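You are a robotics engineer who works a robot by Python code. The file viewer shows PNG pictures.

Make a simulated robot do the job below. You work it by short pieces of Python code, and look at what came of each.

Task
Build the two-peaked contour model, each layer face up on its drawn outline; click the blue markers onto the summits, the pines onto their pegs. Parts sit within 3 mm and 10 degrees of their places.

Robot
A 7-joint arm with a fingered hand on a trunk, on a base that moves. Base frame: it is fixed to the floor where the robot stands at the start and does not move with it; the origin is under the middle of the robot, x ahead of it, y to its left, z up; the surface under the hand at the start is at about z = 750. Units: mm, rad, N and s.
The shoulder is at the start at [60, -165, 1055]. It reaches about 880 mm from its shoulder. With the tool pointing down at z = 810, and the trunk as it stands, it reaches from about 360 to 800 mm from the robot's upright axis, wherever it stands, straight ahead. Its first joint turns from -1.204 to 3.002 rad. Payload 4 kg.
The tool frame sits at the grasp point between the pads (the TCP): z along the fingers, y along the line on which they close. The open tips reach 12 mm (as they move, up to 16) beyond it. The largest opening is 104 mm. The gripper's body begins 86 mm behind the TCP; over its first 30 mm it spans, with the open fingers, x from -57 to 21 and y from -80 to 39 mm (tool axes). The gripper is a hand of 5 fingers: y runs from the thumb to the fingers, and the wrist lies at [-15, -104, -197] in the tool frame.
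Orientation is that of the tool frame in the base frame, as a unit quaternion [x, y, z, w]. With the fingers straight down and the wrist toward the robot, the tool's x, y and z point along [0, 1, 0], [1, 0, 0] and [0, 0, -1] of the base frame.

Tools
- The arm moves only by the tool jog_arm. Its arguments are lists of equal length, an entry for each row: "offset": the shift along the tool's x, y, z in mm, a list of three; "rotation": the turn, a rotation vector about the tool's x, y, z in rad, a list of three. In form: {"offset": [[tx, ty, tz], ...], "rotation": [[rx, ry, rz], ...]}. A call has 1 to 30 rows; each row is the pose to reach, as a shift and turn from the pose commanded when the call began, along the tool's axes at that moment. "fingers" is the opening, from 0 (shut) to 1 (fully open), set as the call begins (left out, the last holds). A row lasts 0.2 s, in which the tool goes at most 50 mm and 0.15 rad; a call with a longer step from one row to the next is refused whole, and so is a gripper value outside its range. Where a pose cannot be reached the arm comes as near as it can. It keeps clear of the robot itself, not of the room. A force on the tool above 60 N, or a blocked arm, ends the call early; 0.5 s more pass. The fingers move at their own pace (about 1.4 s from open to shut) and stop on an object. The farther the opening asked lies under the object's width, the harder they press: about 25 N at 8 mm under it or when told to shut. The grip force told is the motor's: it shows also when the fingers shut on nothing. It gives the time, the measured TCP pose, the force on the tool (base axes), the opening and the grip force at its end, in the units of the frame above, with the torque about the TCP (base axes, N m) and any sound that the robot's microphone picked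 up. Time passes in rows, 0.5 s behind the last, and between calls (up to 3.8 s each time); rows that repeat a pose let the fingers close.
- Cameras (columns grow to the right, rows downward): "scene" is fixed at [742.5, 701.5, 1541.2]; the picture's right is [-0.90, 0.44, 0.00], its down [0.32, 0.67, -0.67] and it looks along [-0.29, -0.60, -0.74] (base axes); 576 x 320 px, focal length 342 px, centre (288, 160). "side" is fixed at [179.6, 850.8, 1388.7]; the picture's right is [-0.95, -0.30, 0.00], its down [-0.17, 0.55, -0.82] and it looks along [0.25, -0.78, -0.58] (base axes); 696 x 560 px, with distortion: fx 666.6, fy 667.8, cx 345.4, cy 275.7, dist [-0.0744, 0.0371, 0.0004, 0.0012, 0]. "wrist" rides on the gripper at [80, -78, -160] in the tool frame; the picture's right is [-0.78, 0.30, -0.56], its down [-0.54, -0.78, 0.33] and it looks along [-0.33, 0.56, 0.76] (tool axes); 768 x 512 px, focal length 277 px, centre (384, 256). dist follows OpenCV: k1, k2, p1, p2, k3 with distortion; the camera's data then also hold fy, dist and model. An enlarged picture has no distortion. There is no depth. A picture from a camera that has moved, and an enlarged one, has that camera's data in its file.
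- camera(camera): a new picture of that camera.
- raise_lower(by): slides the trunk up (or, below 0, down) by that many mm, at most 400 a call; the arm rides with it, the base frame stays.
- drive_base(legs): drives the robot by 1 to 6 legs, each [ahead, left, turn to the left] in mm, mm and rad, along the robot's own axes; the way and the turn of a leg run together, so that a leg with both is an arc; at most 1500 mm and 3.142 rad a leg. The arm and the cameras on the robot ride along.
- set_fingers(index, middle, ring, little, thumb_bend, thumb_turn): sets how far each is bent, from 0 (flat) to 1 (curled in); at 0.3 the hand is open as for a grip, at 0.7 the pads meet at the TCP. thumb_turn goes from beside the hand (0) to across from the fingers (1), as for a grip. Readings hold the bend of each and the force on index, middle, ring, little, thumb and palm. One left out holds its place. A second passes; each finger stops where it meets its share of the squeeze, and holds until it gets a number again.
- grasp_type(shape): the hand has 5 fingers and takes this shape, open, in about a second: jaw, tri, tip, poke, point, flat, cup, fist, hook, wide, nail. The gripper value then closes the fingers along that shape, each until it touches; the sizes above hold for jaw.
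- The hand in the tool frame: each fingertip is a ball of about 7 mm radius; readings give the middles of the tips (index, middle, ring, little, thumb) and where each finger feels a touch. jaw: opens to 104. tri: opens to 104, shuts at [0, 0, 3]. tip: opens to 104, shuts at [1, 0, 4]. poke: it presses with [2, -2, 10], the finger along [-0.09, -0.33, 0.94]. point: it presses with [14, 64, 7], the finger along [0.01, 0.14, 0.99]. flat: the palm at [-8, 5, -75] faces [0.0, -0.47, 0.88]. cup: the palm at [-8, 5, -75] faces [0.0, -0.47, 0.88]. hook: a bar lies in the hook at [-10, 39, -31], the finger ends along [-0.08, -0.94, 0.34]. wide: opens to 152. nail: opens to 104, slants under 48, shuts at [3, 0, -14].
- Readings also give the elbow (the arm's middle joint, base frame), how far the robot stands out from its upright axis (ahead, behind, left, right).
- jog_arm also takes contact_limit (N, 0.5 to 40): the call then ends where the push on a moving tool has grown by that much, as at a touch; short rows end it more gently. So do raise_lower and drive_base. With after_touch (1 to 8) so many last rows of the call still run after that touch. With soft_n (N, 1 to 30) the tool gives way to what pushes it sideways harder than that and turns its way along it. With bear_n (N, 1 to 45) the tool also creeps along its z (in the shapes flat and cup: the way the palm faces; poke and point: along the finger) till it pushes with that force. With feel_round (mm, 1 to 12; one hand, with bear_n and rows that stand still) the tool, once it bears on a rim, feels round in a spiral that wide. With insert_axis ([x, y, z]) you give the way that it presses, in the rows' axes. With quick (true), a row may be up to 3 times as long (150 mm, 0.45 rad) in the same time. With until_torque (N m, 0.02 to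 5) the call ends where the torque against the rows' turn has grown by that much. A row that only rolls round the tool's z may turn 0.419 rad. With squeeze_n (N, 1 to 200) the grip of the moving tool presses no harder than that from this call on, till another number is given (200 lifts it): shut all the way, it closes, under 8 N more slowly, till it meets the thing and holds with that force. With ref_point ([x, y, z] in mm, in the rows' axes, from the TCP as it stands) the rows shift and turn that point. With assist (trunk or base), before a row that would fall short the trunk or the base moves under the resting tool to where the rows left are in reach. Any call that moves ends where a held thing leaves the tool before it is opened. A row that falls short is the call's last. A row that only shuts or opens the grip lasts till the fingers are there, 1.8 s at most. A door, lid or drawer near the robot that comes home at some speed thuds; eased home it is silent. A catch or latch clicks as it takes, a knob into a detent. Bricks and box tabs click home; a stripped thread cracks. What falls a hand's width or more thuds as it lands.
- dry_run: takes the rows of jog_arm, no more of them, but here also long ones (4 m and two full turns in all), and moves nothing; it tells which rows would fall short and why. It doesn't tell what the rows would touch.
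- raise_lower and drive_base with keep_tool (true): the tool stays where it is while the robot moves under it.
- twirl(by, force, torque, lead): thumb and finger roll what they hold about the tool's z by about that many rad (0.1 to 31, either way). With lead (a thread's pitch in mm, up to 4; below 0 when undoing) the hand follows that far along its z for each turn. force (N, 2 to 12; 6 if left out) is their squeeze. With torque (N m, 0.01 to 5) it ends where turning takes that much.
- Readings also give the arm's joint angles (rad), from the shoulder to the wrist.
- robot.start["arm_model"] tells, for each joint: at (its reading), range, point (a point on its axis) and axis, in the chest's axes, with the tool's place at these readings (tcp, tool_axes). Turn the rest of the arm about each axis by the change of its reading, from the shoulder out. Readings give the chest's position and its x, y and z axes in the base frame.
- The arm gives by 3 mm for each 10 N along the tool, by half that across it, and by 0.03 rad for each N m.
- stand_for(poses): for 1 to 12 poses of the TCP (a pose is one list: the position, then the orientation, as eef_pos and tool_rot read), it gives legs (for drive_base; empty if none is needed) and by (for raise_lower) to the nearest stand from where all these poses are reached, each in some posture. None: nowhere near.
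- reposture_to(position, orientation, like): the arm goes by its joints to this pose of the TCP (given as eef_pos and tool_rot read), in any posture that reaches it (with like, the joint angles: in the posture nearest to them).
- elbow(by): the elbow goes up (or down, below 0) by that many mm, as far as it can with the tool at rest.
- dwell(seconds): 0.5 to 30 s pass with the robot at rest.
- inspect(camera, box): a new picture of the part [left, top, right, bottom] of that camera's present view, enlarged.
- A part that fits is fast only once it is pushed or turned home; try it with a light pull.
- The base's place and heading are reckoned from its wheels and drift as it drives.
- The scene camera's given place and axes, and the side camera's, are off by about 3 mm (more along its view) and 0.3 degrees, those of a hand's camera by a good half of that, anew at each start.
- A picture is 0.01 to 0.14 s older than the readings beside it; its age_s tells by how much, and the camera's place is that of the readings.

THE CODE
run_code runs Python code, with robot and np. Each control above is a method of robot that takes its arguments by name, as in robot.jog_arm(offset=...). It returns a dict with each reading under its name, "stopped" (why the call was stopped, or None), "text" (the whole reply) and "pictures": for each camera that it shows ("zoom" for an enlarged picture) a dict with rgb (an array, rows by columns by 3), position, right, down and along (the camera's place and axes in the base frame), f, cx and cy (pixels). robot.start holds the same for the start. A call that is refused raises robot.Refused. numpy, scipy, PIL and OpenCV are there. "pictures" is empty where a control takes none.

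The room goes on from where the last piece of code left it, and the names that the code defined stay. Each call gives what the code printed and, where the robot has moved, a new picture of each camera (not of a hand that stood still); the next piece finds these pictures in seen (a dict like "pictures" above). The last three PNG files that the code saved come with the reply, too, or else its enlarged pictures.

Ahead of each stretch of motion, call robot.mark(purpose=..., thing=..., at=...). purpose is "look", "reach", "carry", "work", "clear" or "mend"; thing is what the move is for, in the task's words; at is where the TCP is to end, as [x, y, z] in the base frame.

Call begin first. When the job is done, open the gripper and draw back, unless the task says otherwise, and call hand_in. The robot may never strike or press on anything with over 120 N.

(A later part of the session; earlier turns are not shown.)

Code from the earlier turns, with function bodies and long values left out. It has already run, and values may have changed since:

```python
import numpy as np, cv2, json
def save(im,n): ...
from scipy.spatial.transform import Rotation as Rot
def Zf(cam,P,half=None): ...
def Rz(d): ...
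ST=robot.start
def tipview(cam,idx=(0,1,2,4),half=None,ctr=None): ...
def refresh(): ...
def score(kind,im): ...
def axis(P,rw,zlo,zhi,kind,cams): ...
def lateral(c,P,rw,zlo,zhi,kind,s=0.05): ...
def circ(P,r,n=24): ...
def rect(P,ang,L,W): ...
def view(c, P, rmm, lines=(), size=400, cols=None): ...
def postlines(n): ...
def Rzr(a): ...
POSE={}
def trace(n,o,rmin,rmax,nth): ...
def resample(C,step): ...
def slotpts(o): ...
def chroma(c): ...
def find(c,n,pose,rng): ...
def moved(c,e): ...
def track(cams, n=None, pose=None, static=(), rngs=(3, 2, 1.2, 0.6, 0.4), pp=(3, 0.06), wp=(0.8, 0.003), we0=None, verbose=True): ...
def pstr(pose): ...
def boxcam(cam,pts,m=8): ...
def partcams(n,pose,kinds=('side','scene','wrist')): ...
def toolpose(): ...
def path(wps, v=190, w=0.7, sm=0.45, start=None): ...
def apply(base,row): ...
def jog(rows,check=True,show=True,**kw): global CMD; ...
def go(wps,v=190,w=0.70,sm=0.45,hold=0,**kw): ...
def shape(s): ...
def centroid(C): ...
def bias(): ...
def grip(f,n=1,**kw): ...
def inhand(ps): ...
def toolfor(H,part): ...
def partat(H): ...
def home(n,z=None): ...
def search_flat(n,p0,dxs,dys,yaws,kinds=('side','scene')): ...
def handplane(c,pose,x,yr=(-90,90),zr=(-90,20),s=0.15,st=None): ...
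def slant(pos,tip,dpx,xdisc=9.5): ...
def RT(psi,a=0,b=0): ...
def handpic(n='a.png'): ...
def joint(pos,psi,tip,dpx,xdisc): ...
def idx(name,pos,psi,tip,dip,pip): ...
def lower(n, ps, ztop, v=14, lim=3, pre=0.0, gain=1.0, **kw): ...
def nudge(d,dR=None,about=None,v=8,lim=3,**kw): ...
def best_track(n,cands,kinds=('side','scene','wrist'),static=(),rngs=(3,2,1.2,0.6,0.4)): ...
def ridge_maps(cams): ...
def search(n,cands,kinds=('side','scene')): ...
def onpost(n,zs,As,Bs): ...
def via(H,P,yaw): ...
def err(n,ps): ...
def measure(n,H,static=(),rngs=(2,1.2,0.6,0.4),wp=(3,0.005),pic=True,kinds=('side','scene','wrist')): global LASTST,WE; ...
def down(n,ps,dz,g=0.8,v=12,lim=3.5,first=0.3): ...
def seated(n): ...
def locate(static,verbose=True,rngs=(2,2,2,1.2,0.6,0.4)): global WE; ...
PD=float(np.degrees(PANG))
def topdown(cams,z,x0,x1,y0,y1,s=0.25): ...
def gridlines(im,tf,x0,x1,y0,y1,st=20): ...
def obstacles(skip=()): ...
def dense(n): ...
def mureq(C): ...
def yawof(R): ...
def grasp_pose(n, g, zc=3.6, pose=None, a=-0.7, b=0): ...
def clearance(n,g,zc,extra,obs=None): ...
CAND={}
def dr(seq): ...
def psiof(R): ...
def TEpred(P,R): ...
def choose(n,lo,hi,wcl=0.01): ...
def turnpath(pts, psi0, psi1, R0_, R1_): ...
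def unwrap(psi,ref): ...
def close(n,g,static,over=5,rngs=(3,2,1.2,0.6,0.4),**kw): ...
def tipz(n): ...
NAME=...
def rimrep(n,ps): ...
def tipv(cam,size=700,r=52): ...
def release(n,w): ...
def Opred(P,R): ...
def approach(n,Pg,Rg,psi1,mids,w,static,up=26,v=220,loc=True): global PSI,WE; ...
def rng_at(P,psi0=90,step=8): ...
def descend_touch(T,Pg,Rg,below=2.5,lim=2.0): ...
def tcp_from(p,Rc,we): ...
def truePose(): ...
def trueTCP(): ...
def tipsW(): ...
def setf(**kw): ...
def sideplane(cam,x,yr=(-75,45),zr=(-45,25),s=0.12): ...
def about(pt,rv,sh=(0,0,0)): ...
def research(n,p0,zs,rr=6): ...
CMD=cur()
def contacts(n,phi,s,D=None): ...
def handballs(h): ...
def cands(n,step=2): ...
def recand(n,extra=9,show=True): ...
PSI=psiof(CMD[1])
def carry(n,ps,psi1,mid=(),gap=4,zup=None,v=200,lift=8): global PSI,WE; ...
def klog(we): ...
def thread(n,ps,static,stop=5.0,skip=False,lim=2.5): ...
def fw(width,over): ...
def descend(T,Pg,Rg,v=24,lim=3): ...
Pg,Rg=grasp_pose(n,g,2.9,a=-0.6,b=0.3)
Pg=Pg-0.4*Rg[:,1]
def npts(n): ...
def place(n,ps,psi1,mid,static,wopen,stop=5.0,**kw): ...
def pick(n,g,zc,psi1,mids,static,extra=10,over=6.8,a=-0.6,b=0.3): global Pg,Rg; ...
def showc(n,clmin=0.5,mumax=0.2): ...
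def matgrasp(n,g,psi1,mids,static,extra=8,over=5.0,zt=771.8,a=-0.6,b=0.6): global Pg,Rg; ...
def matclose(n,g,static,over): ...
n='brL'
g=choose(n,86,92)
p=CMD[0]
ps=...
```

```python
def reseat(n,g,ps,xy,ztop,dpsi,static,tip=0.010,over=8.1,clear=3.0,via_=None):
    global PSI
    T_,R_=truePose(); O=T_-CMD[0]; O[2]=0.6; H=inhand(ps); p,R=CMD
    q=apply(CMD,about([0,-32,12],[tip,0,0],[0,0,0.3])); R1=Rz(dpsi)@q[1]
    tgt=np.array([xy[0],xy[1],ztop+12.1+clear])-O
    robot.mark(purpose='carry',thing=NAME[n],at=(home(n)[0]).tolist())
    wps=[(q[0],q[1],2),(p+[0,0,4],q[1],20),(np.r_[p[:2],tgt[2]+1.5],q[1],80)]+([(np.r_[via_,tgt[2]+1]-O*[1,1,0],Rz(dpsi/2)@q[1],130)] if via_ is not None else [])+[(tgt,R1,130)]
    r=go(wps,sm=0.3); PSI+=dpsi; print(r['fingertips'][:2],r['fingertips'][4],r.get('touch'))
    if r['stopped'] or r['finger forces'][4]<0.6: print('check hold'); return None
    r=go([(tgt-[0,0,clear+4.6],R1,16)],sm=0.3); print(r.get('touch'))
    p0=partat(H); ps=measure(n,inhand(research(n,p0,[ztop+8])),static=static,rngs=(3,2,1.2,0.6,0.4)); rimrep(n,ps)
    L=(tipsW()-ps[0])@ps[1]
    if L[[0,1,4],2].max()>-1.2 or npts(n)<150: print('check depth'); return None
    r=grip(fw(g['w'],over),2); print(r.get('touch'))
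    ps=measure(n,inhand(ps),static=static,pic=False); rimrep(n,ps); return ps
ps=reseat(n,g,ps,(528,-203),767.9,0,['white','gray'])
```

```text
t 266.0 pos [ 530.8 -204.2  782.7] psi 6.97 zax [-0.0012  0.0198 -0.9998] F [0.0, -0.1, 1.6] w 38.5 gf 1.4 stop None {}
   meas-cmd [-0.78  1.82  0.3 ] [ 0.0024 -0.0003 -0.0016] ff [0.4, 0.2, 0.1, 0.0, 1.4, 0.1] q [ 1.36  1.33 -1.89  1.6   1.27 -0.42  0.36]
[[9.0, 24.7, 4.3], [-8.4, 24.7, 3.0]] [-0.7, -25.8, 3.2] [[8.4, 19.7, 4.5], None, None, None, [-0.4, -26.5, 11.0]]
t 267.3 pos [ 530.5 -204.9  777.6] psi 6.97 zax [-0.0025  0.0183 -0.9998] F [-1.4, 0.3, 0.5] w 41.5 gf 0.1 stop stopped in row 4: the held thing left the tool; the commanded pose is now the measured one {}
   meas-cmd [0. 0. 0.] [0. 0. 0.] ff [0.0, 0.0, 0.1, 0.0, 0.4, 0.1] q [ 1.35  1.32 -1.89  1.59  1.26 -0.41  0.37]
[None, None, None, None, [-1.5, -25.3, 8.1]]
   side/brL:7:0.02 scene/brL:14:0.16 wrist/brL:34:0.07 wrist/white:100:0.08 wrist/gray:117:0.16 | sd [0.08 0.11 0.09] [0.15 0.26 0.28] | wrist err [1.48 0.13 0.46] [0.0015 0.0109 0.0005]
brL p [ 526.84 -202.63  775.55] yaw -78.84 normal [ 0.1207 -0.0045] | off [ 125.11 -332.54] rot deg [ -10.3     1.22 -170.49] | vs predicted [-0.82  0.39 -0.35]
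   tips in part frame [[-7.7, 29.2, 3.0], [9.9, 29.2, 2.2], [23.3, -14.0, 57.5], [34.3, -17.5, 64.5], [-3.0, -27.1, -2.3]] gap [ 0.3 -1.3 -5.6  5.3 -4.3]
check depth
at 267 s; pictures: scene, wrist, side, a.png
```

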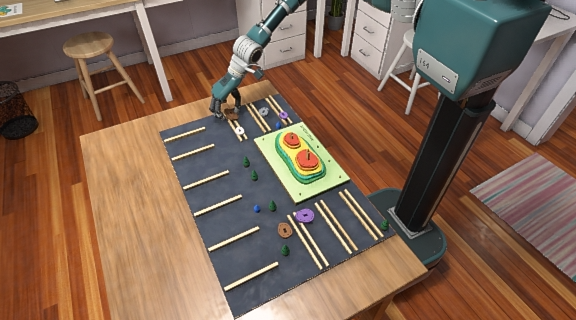

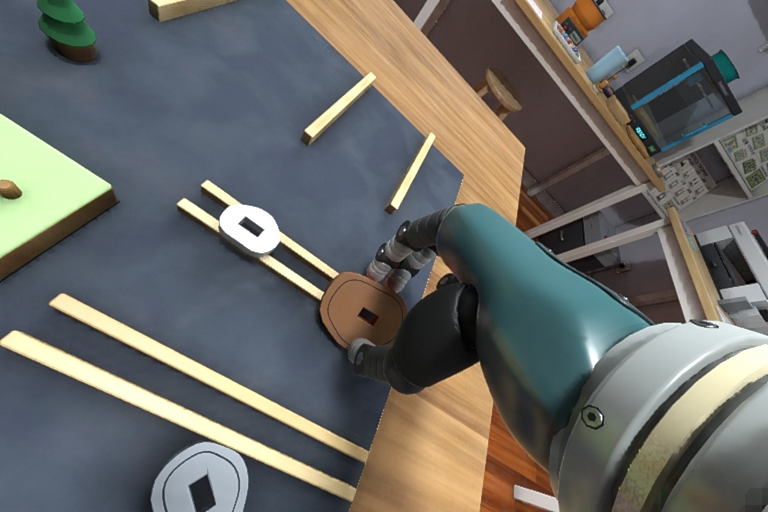

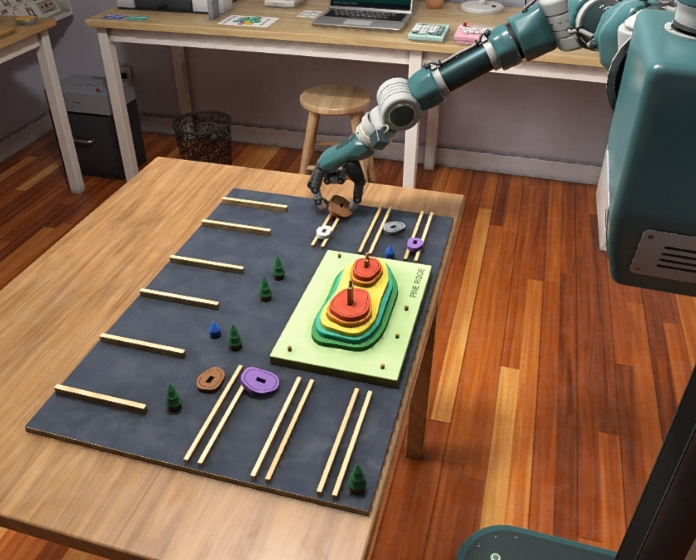

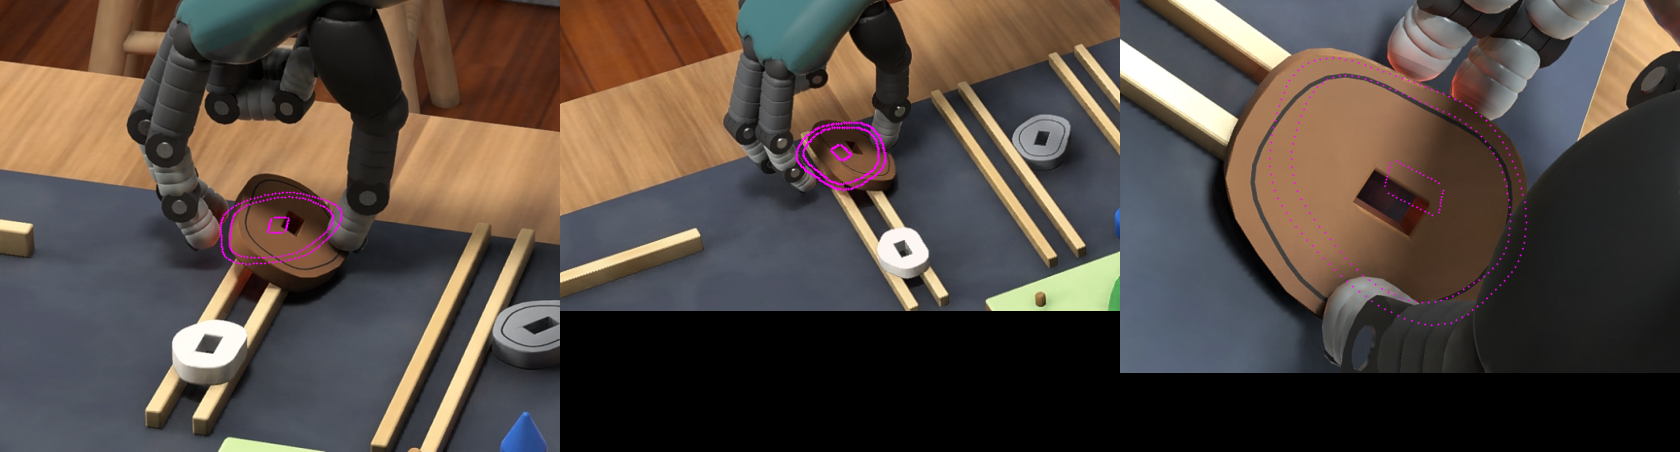

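```python
def search_tilt(n,ctr,yaw,dxs,dys,zs,tilts,yaws):
    C=[(np.array([ctr[0]+dx,ctr[1]+dy,z]),Rot.from_rotvec(np.radians(t)).as_matrix()@Rz(yaw+a)) for dx in dxs for dy in dys for z in zs for t in tilts for a in yaws]
    return search(n,C)
p0=search_tilt(n,(521,-203),-83,np.arange(-8,9,2.),np.arange(-4,5,2.),np.arange(774,781,1.5),[(0,t,0) for t in range(-30,-5,4)],[-6,0,6])
ps=measure(n,inhand(p0),static=['white','gray'],rngs=(3,3,2,1.2,0.6,0.4)); rimrep(n,ps); print(tipsW()[[0,1,4]],centroid(n) if False else '')
```

```text
side/brL:118:0.04 scene/brL:75:0.08 wrist/brL:143:0.07 wrist/white:102:0.10 wrist/gray:117:0.20 | sd [0.02 0.04 0.04] [0.11 0.11 0.11] | wrist err [-1.02  0.25  0.04] [ 0.     -0.0027  0.0005]
brL p [ 519.56 -198.64  779.61] yaw -85.76 normal [-0.5163 -0.0173] | off [ 122.93 -328.45] rot deg [  47.6     0.52 -171.  ] | vs predicted [-1.44  2.36  1.11]
   tips in part frame [[-5.7, 27.5, -21.6], [11.7, 28.4, -24.1], [32.7, 29.3, 44.2], [44.2, 31.7, 50.6], [5.8, -19.7, 7.8]] gap [ -1.7  -1.7   9.3  19.6 -12. ]
[[ 553.8105299  -190.53728685  775.15460559]
 [ 557.05163448 -207.74997488  773.93451874]
 [ 499.20663778 -206.08808258  776.2398321 ]]
at 267 s; pictures: a.png
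```

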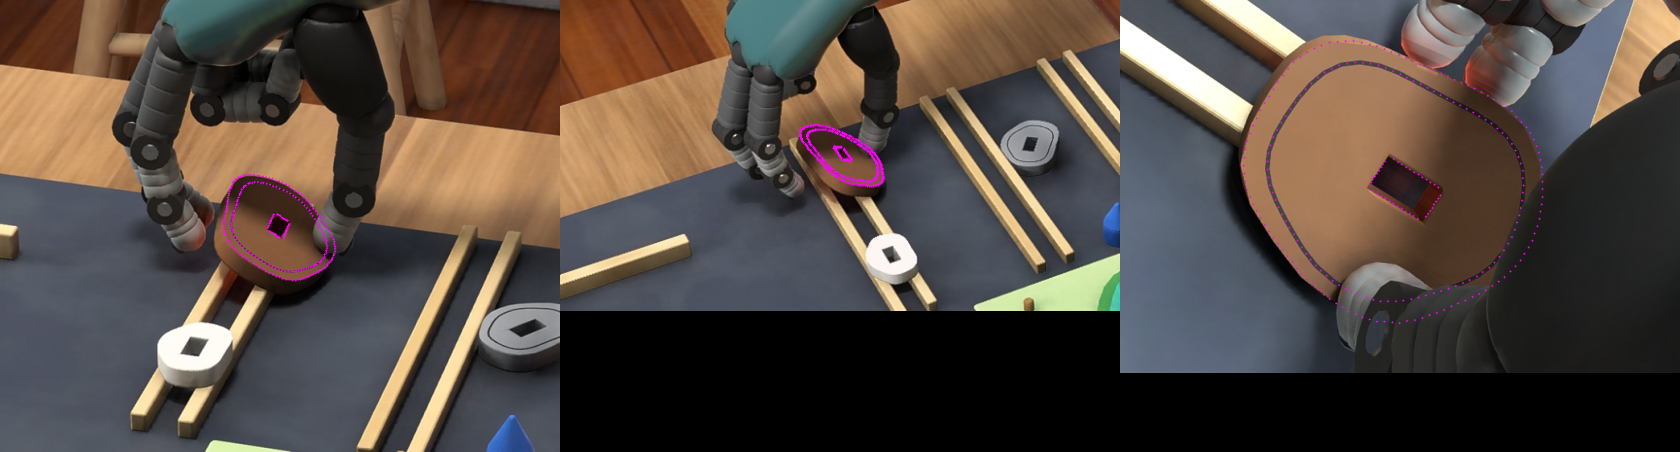

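```python
robot.mark(purpose='mend',thing=NAME[n],at=CMD[0].tolist())
r=jog(np.array([[0,0,-1,0,0,0],[0,0,-2,0,0,0],[0,0,-2,0,0,0]]),fingers=fw(66,0)); print(r.get('touch'))
p0=search_flat(n,(np.array([525,-199,775.9]),Rz(-86)),np.arange(-9,10,1.5),np.arange(-9,10,1.5),np.arange(-10,11,2.))
ps=measure(n,inhand(p0),static=['white','gray'],rngs=(3,2,1.2,0.6,0.4)); rimrep(n,ps)
```

```text
t 268.5 pos [ 530.3 -203.5  779.6] psi 6.97 zax [-0.0012  0.0198 -0.9998] F [-0.4, 0.4, 0.6] w 64.0 gf 0.1 stop None {}
   meas-cmd [-0.21  1.44  0.  ] [ 0.0015 -0.0013 -0.    ] ff [0.1, 0.0, 0.0, 0.0, 0.0, 0.0] q [ 1.35  1.32 -1.89  1.6   1.25 -0.41  0.37]
None
search 0.24076986 0.0 0.0 0.0
   side/brL:197:0.03 scene/brL:149:0.07 wrist/brL:241:0.05 wrist/white:102:0.10 wrist/gray:119:0.20 | sd [0.01 0.03 0.02] [0.03 0.06 0.07] | wrist err [-0.25  0.5  -0.06] [-0.0001 -0.0011 -0.0006]
brL p [ 524.96 -198.4   775.87] yaw -85.31 normal [0.0005 0.0004] | off [ 124.2  -328.35] rot deg [-5.0000e-02 -3.0000e-02 -1.7735e+02] | vs predicted [-0.04  0.6  -0.03]
   tips in part frame [[-6.8, 42.1, 1.0], [11.5, 42.3, 0.2], [30.9, -3.5, 59.0], [42.3, -4.9, 66.0], [6.0, -37.3, 1.5]] gap [12.9 11.9 -3.9  7.6  5.5]
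at 269 s; pictures: scene, wrist, side, a.png
```

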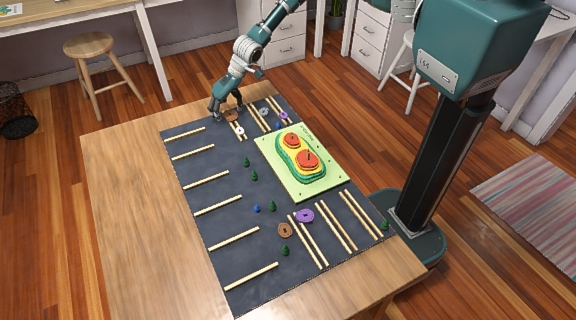

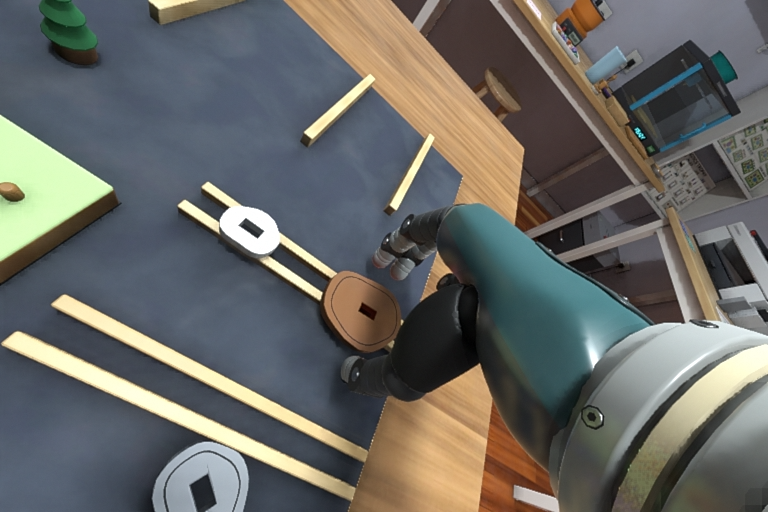

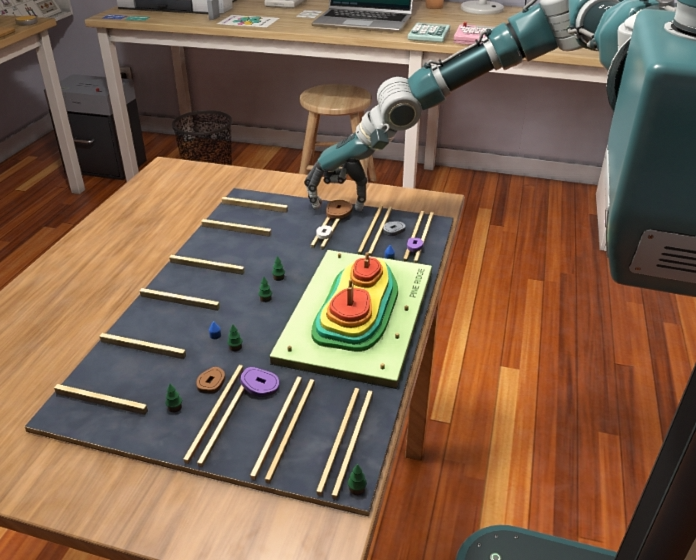

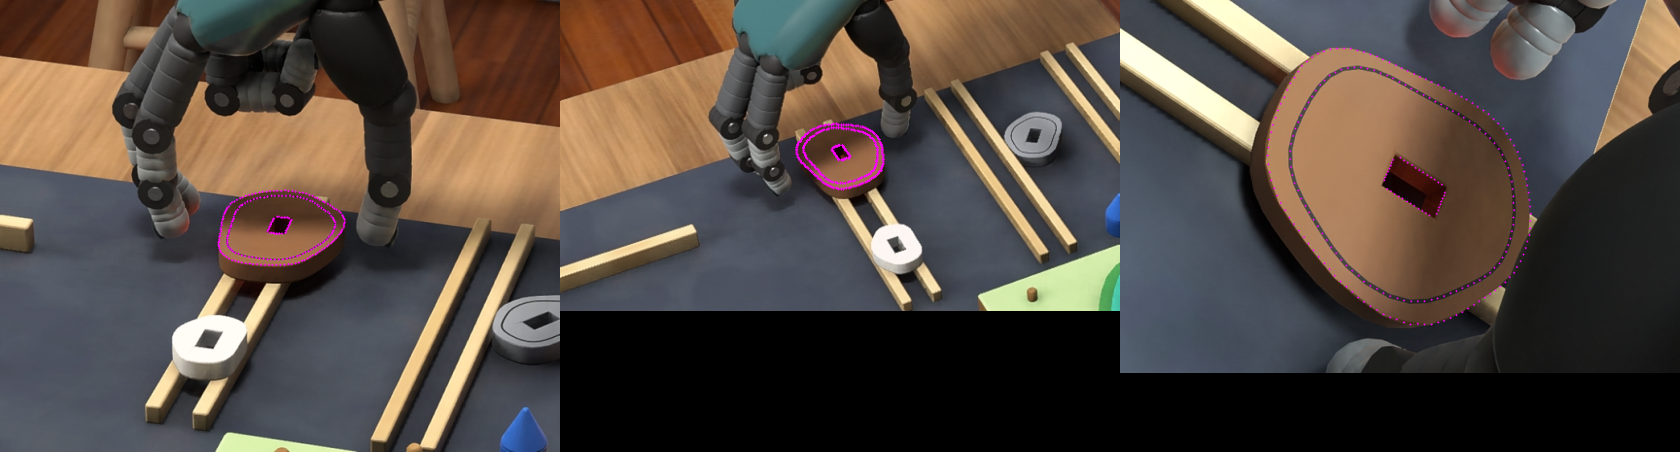

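```python
POSE[n]=ps; g=choose(n,92,96); Pg,Rg=grasp_pose(n,g,3.6,a=-0.6,b=0.3)
robot.mark(purpose='reach',thing=NAME[n],at=Pg.tolist())
r=descend(None,Pg,Rg,v=14); PSI=psiof(Rg); ST_=['white','gray']
locate([n]+ST_); T=trueTCP(); print('left',Pg-T); rimrep(n,POSE[n])
if not r['stopped'] and np.abs(Pg-T).max()<2.2: ps=close(n,g,ST_,over=7.2); print(ST.get('touch'))
```

```text
brL {'phi': 96.0, 's': 2.0, 'dy': -0.14, 'mu': 0.04, 'w': 47.8, 'yc': -0.79, 'nt': 1.8, 'ni': -2.45, 'nm': 7.12, 'cl': (np.float64(4.6), np.str_('rail'))}
t 269.7 pos [ 526.  -203.4  774.8] psi 10.71 zax [ 0.0038  0.0046 -1.    ] F [-0.1, 0.2, -0.1] w 64.0 gf 0.1 stop None {}
   meas-cmd [-0.93 -0.14 -0.29] [-0.0013  0.0022  0.002 ] ff [0.0, 0.0, 0.1, 0.0, 0.0, 0.0] q [ 1.35  1.33 -1.9   1.59  1.33 -0.38  0.24]
   wrist/brL:232:0.06 wrist/white:103:0.11 wrist/gray:146:0.20 | sd [3. 3. 3.] [3.44 3.44 3.44] | wrist err [-0.7   1.16 -0.63] [-0.0018 -0.0024  0.0005]
   TCP error by wrist camera [-0.27  0.92 -0.29] 481
left [ 0.95746954  0.7724686  -0.51442987]
   tips in part frame [[-10.7, 36.9, -3.0], [7.6, 38.3, -3.5], [29.2, -6.5, 55.3], [40.6, -7.1, 62.4], [7.4, -41.5, -2.7]] gap [ 8.3  7.7 -4.6  6.3  9.8]
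t 271.7 pos [ 526.3 -202.7  776.9] psi 10.8 zax [ 0.0064  0.0077 -0.9999] F [-0.4, 0.5, 0.0] w 42.0 gf 8.4 stop None {}
   meas-cmd [-0.63  0.56  1.81] [ 0.0018 -0.0004  0.0035] ff [4.9, 5.1, 0.0, 0.1, 10.2, 0.1] q [ 1.35  1.32 -1.9   1.59  1.33 -0.38  0.24]
   tips [[8.7, 27.6, 4.2], [-9.0, 28.4, 4.3], [-25.1, -6.8, -63.7], [-36.4, -8.5, -68.0], [0.2, -29.8, 2.9]]
   side/brL:171:0.04 scene/brL:117:0.08 wrist/brL:210:0.06 wrist/white:104:0.12 wrist/gray:144:0.20 | sd [0.02 0.03 0.02] [0.03 0.06 0.08] | wrist err [-0.18  0.29 -1.35] [ 0.0001 -0.0019  0.0006]
brL p [ 524.57 -198.15  776.36] yaw -84.85 normal [-0.0116  0.0048] | off [ 123.9  -328.14] rot deg [   1.02   -0.46 -176.89] | vs predicted [-0.39  0.24  0.48]
   tips in part frame [[-8.3, 26.1, -4.0], [9.3, 28.6, -4.4], [29.7, -4.6, 63.5], [41.2, -5.2, 67.6], [5.9, -30.2, -2.7]] gap [-2.7 -1.9 -4.9  6.5 -1.6]
[[9.5, 23.3, 4.5], [-7.8, 22.7, 4.4], None, None, [0.4, -23.7, 3.2]]
at 272 s; pictures: scene, wrist, side, a.png
```

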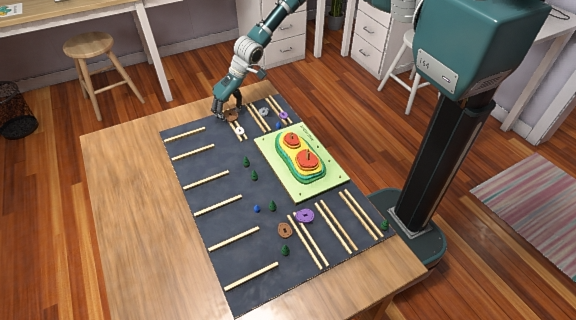

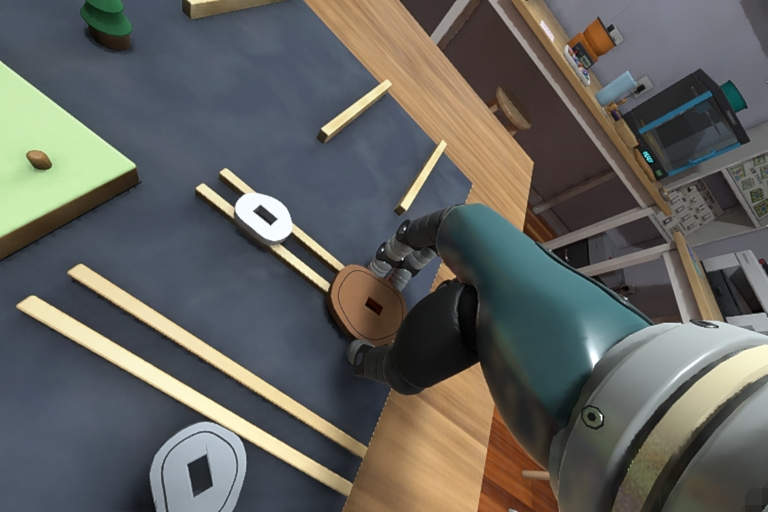

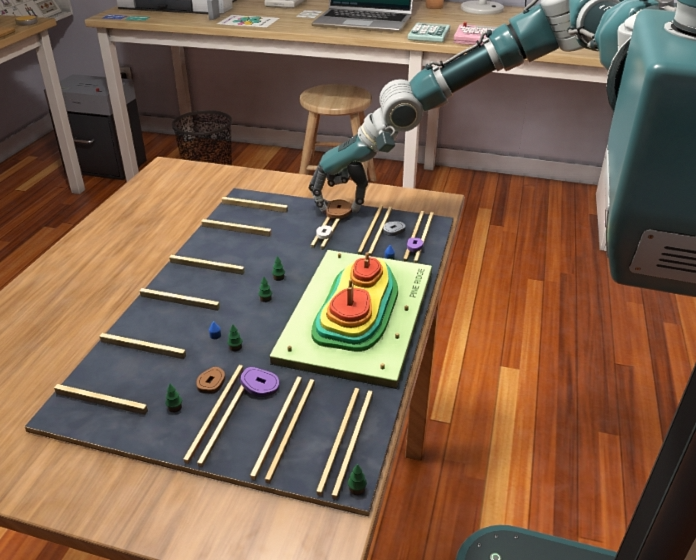

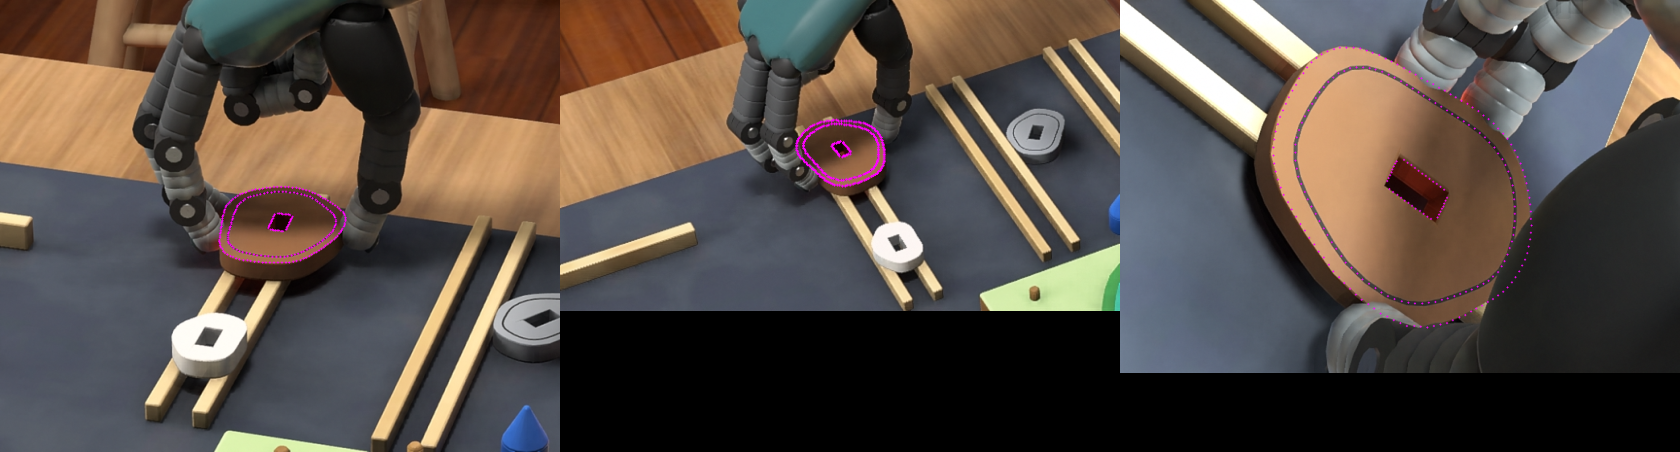

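```python
STAT=['yel','redS','orS','redL','puS','puL','gray']
ps,ok=place(n,ps,188,[([490,-60,866],0.42)],STAT,57,stop=4.0)
```

```text
t 277.8 pos [402.4 131.7 868.2] psi -172.29 zax [ 0.0079 -0.0122 -0.9999] F [-0.7, -0.5, -0.3] w 42.4 gf 9.3 stop None {}
   meas-cmd [-0.34  0.97  1.61] [ 0.0008 -0.0042 -0.0007] ff [4.1, 4.6, 0.1, 0.0, 8.7, 0.1] q [ 1.46  0.51 -1.74  1.67  1.99 -1.7  -2.1 ]
   side/brL:65:0.08 scene/brL:55:0.16 wrist/brL:413:0.09 wrist/yel:151:0.11 wrist/redL:467:0.07 wrist/redS:519:0.07 wrist/orS:92:0.29 wrist/puS:98:0.14 wrist/puL:160:0.08 | sd [0.02 0.01 0.02] [0.06 0.07 0.09] | wrist err [-4.36  3.28 -0.33] [-0.0027 -0.0061 -0.0014]
brL p [400.49 130.98 867.79] yaw 92.71 normal [-0.0037  0.015 ] | off [-0.25  0.92] rot deg [-0.86 -0.21  0.67] | vs predicted [ 1.05 -0.29 -1.51]
   tips in part frame [[-8.3, 26.4, -4.1], [9.2, 28.7, -4.2], [28.2, -2.7, 65.8], [39.7, -1.6, 71.4], [5.0, -30.1, -2.3]] gap [-2.4 -1.8 -6.7  4.5 -1.8]
t 280.3 pos [402.2 129.4 853.5] psi -172.94 zax [ 2.8e-03  2.0e-04 -1.0e+00] F [0.0, -0.1, -1.0] w 42.4 gf 8.7 stop None {}
   meas-cmd [-0.8  -0.28 -0.27] [-0.0018 -0.0028 -0.0003] ff [4.1, 4.7, 0.0, 0.0, 8.7, 0.0] q [ 1.43  0.52 -1.74  1.66  1.98 -1.68 -2.12]
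    [[7.8, 22.8, 3.5], [-7.9, 23.2, 3.8], None, None, [-0.5, -25.4, 3.5]]
   side/brL:65:0.06 scene/brL:58:0.11 wrist/brL:389:0.09 wrist/yel:143:0.08 wrist/redL:409:0.06 wrist/redS:531:0.08 wrist/orS:97:0.27 wrist/puS:92:0.13 wrist/puL:150:0.09 | sd [0.02 0.01 0.02] [0.05 0.07 0.09] | wrist err [-4.92  5.33  0.77] [-0.0009 -0.0069 -0.0008]
brL p [400.04 129.28 854.19] yaw 92.26 normal [-0.0023  0.0008] | off [-0.7  -0.67] rot deg [-0.04 -0.13  0.22] | vs predicted [-0.72 -0.66 -0.8 ]
t 283.0 pos [403.9 130.1 828.2] psi -172.94 zax [ 0.0041  0.0017 -1.    ] F [-1.3, 1.5, 1.0] w 42.5 gf 9.8 stop None {}
   meas-cmd [ 0.32 -0.1   0.73] [-0.0009 -0.0059  0.0027] ff [4.2, 4.8, 0.2, 0.1, 8.7, 0.0] q [ 1.39  0.5  -1.75  1.63  1.93 -1.66 -2.15]
    [[8.1, 22.9, 3.7], [-8.2, 22.5, 3.8], None, None, [0.2, -24.6, 2.8]]
   side/brL:57:0.17 scene/brL:28:0.10 wrist/brL:423:0.06 wrist/yel:123:0.10 wrist/redL:149:0.18 wrist/redS:551:0.08 wrist/orS:94:0.26 wrist/puS:97:0.10 wrist/puL:120:0.11 | sd [0.02 0.01 0.03] [0.06 0.06 0.1 ] | wrist err [-4.51  3.05 -0.95] [-0.0025 -0.0026 -0.0004]
brL p [401.29 129.58 828.32] yaw 91.40 normal [-0.005  -0.0063] | off [ 0.57 -0.32] rot deg [ 0.36 -0.28 -0.64] | vs predicted [ 0.68 -0.23  0.44]
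   tips in part frame [[-8.7, 26.2, -3.9], [8.8, 28.8, -4.1], [28.6, -2.9, 65.5], [40.2, -1.7, 71.0], [5.4, -30.1, -2.7]] gap [-2.5 -1.8 -6.2  5.  -1.8]
t 284.3 pos [403.  130.5 827. ] psi -172.94 zax [ 2.8e-03  2.0e-04 -1.0e+00] F [0.2, 0.3, 0.0] w 56.2 gf 0.0 stop None {}
   meas-cmd [-0.58  0.3  -0.47] [-0.0024 -0.0046  0.0027] ff [0.1, 0.1, 0.0, 0.0, 0.1, 0.0] q [ 1.39  0.5  -1.75  1.62  1.93 -1.66 -2.15]
   tips [[9.1, 34.9, 3.5], [-9.2, 34.6, 3.4], [-25.2, -8.2, -59.4], [-36.3, -8.0, -65.0], [-0.3, -37.2, 2.9]]
   side/brL:44:0.04 scene/brL:65:0.07 | sd [0.03 0.06 0.06] [0.09 0.18 0.3 ] | wrist err [0. 0. 0.] [0. 0. 0.]
seated? brL dz -0.17 off [0.24 0.12] rot [-0.16 -0.   -0.01]
at 284 s; pictures: scene, wrist, side, b.png, a.png, c.png
```

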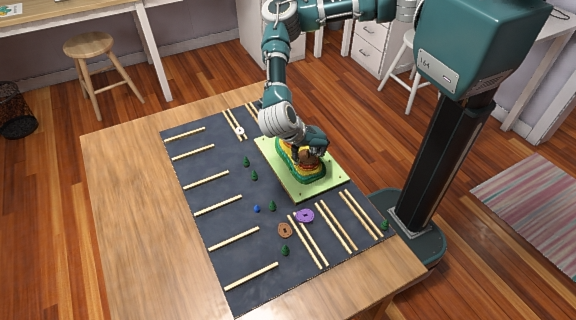

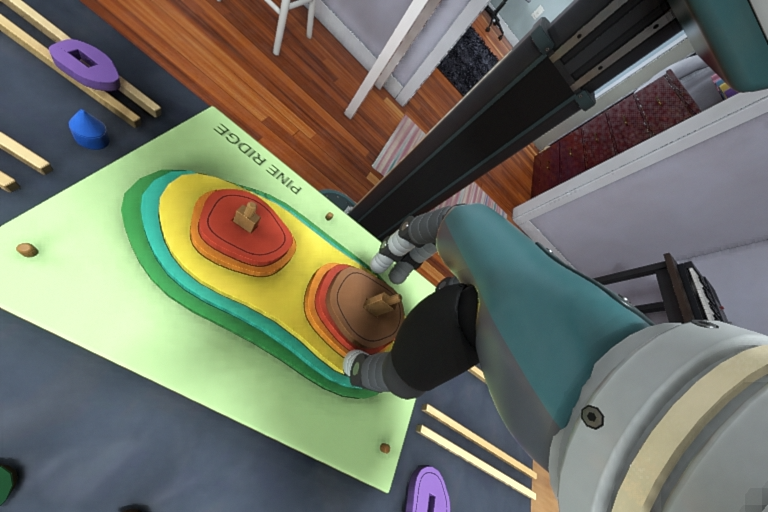

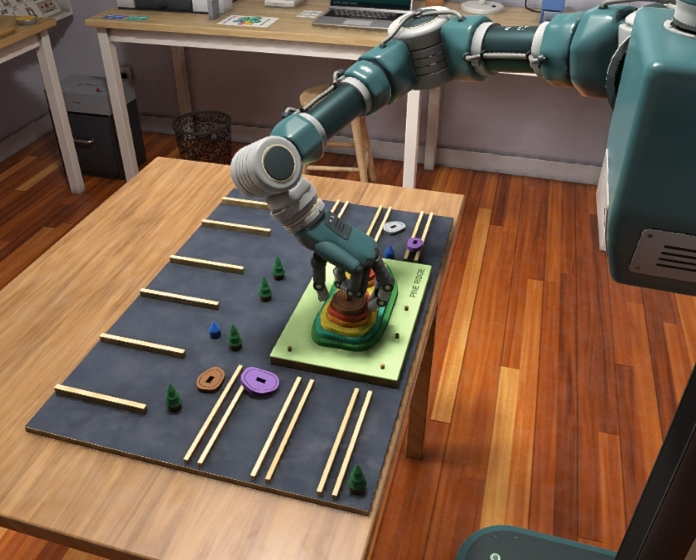

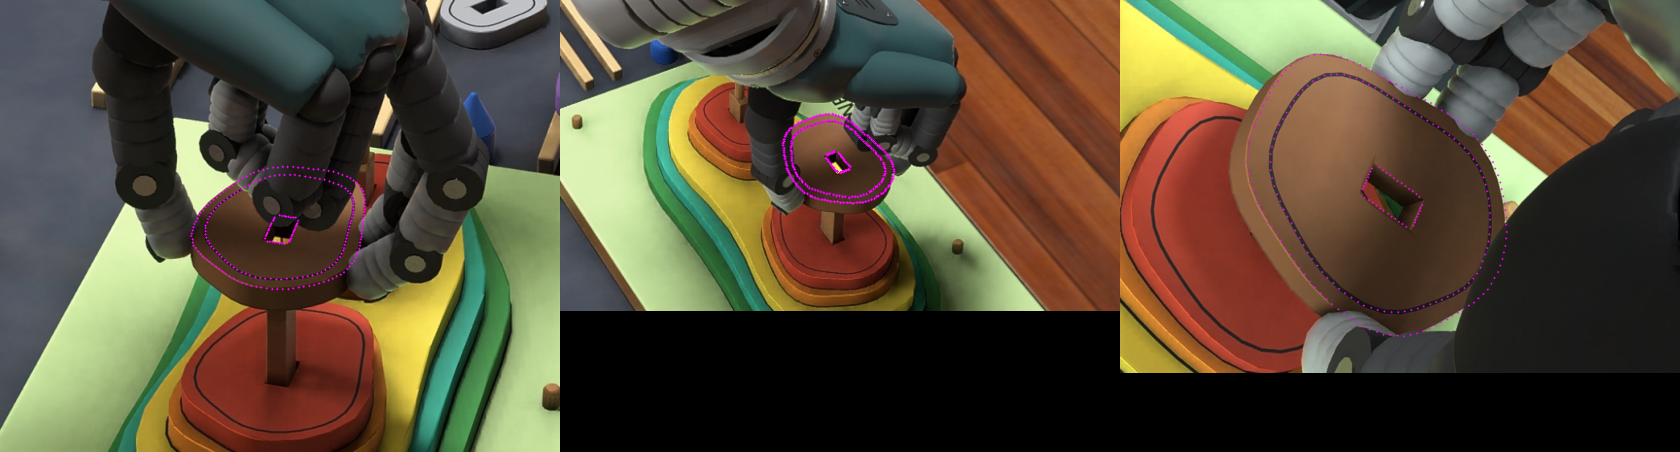

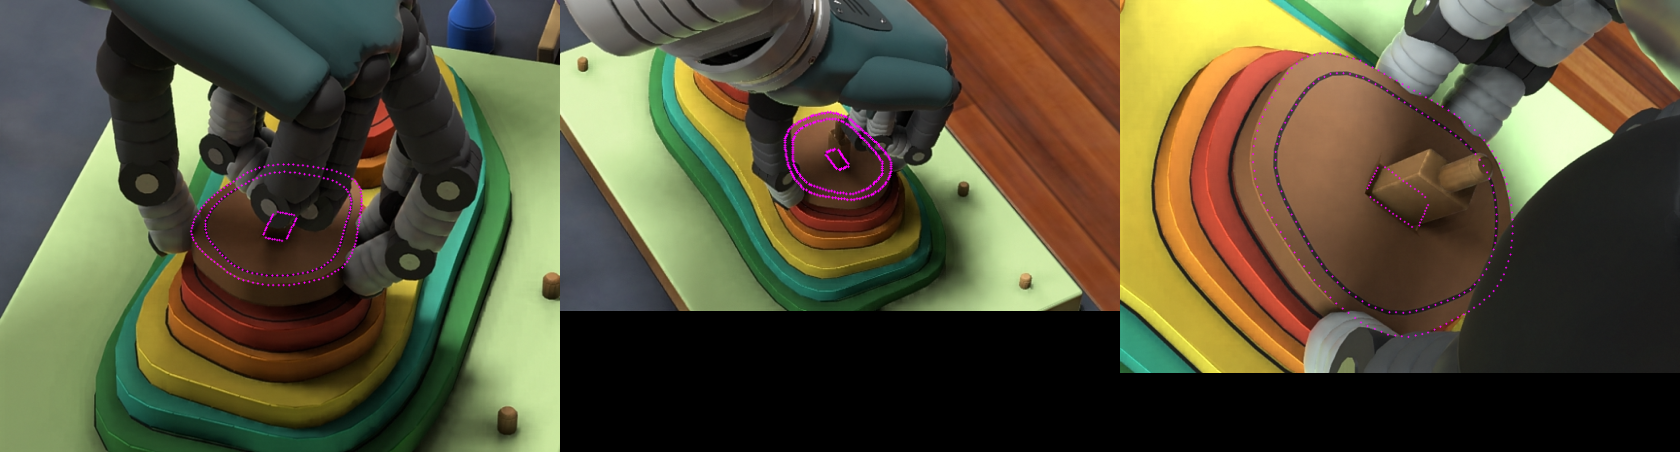

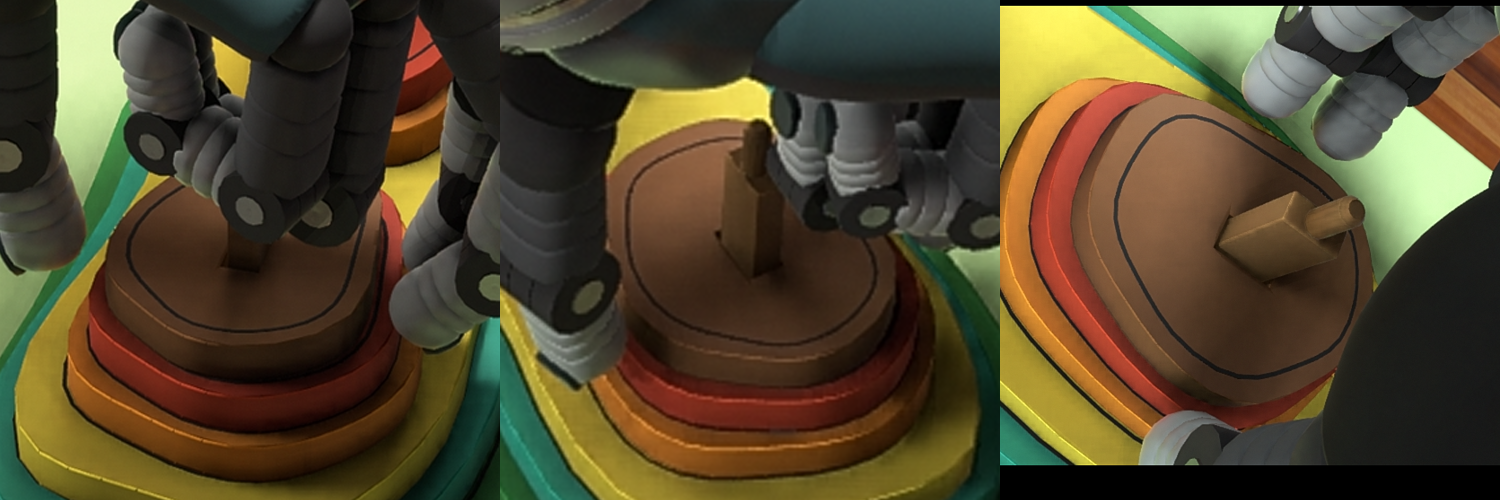

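```python
n='puL'; 
G=[g for g in CAND[n] if 276<=g['phi']<=284 and 0<=g['s']<=2]; g=min(G,key=lambda g:g['mu']+0.06*abs(g['dy'])-0.01*g['s']); print(g)
Pg,Rg=grasp_pose(n,g,2.7,a=-0.6,b=7); print(Pg,np.round(Rg[:,2],3),np.round(Pg+np.array([[8.7,30,3.8],[-8.7,30,3.8],[0,-31,3]])@Rg.T,1))
p=CMD[0]
ps=pick(n,g,2.7,100,[(p+[0,0,38],0,150),(p+[8,16,54],0.12),([455,225,850],0.7)],['brS'],extra=9,over=7.0,b=7)
```

```text
{'phi': 282, 's': np.float64(0.0), 'dy': np.float64(0.20922288553383694), 'mu': np.float64(0.05870208478871208), 'w': np.float64(39.35457118284373), 'yc': np.float64(1.2706678703674599), 'nt': np.float64(-5.420793312799504), 'ni': np.float64(-17.160725286403114), 'nm': np.float64(17.360870674285334), 'cl': (np.float64(6.5), np.str_('rail'))}
[480.4846734  273.92731081 773.55009475] [ 0.075 -0.009 -0.997] [[466.1 301.4 768.4]
 [483.  305.  769.6]
 [487.1 243.6 771.3]]
t 287.8 pos [481.4 272.7 797.1] psi 102.0 zax [ 0.0794 -0.0097 -0.9968] F [0.1, 0.5, 0.2] w 45.4 gf 0.1 stop None {}
   meas-cmd [-1.18  0.04  0.27] [-0.0008 -0.0047  0.0003] ff [0.1, 0.1, 0.0, 0.1, 0.1, 0.0] q [ 1.36  0.44 -1.79  1.57  1.79 -0.74 -0.86]
   wrist/puL:276:0.05 | sd [3. 3. 3.] [3.44 3.44 3.44] | wrist err [-1.58  4.02 -1.81] [ 0.0018 -0.0082 -0.0029]
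   TCP error by wrist camera [-0.05  4.08 -1.05] 276
   to go [ -0.97  -0.83 -24.03] [[7.8, 30.0, 3.8], [-8.4, 31.1, 3.5], [-25.8, -7.0, -55.3], [-36.6, -7.7, -62.5], [0.6, -30.7, 2.8]]
t 289.6 pos [480.1 272.  772.6] psi 102.02 zax [ 0.0635 -0.0114 -0.9979] F [-0.4, -0.6, 0.4] w 45.4 gf 0.0 stop None {}
   meas-cmd [-1.51  0.17 -0.2 ] [-0.0005 -0.0006 -0.0025] ff [0.1, 0.0, 0.0, 0.1, 0.0, 0.0] q [ 1.31  0.43 -1.79  1.52  1.79 -0.74 -0.9 ]
   wrist/puL:211:0.05 | sd [3. 3. 3.] [3.44 3.44 3.44] | wrist err [-0.35  4.29  0.15] [ 0.0028 -0.0034  0.0014]
   TCP error by wrist camera [0.05 4.83 0.65] 211
left [ 0.3802891   0.53151118 -0.14710845]
   tips in part frame [[14.5, -28.4, -1.1], [-1.0, -32.9, -2.9], [-33.5, -0.0, 52.6], [-45.0, -1.7, 58.3], [-5.3, 29.4, -1.9]] gap [ 3.1  4.3 -0.8 10.7  4. ]
t 291.0 pos [480.2 271.9 772.7] psi 102.02 zax [ 0.0635 -0.0114 -0.9979] F [0.8, -0.1, 0.7] w 33.8 gf 13.0 stop None {}
   meas-cmd [-1.41  0.07 -0.1 ] [-0.0005 -0.0006 -0.0025] ff [7.0, 7.3, 0.0, 0.0, 13.7, 0.1] q [ 1.31  0.43 -1.79  1.52  1.79 -0.74 -0.9 ]
   tips [[9.4, 24.5, 3.9], [-9.3, 25.1, 4.1], [-25.3, -6.7, -60.6], [-36.2, -6.9, -66.0], [-0.1, -24.4, 3.1]]
   side/puL:47:0.06 scene/puL:8:0.12 wrist/puL:164:0.06 wrist/brS:8:0.05 | sd [0.05 0.08 0.1 ] [0.25 0.14 0.2 ] | wrist err [-1.68  4.89 -0.16] [ 0.0028 -0.0041 -0.0093]
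puL p [480.36 272.94 773.07] yaw -179.54 normal [-0.1825  0.0042] | off [ 81.06 142.96] rot deg [-8.3  -8.15 88.12] | vs predicted [-0.14  0.3   0.53]
   tips in part frame [[14.6, -22.4, -1.8], [-3.4, -26.6, -4.1], [-32.6, 1.4, 57.8], [-43.9, -0.6, 61.9], [-4.1, 23.7, -3.0]] gap [-2.  -1.8 -1.7  9.6 -1.8]
[[7.0, 20.9, 3.9], [-7.3, 21.5, 4.1], None, None, [-0.5, -19.1, 3.5]]
at 291 s; pictures: scene, wrist, side, a.png
```

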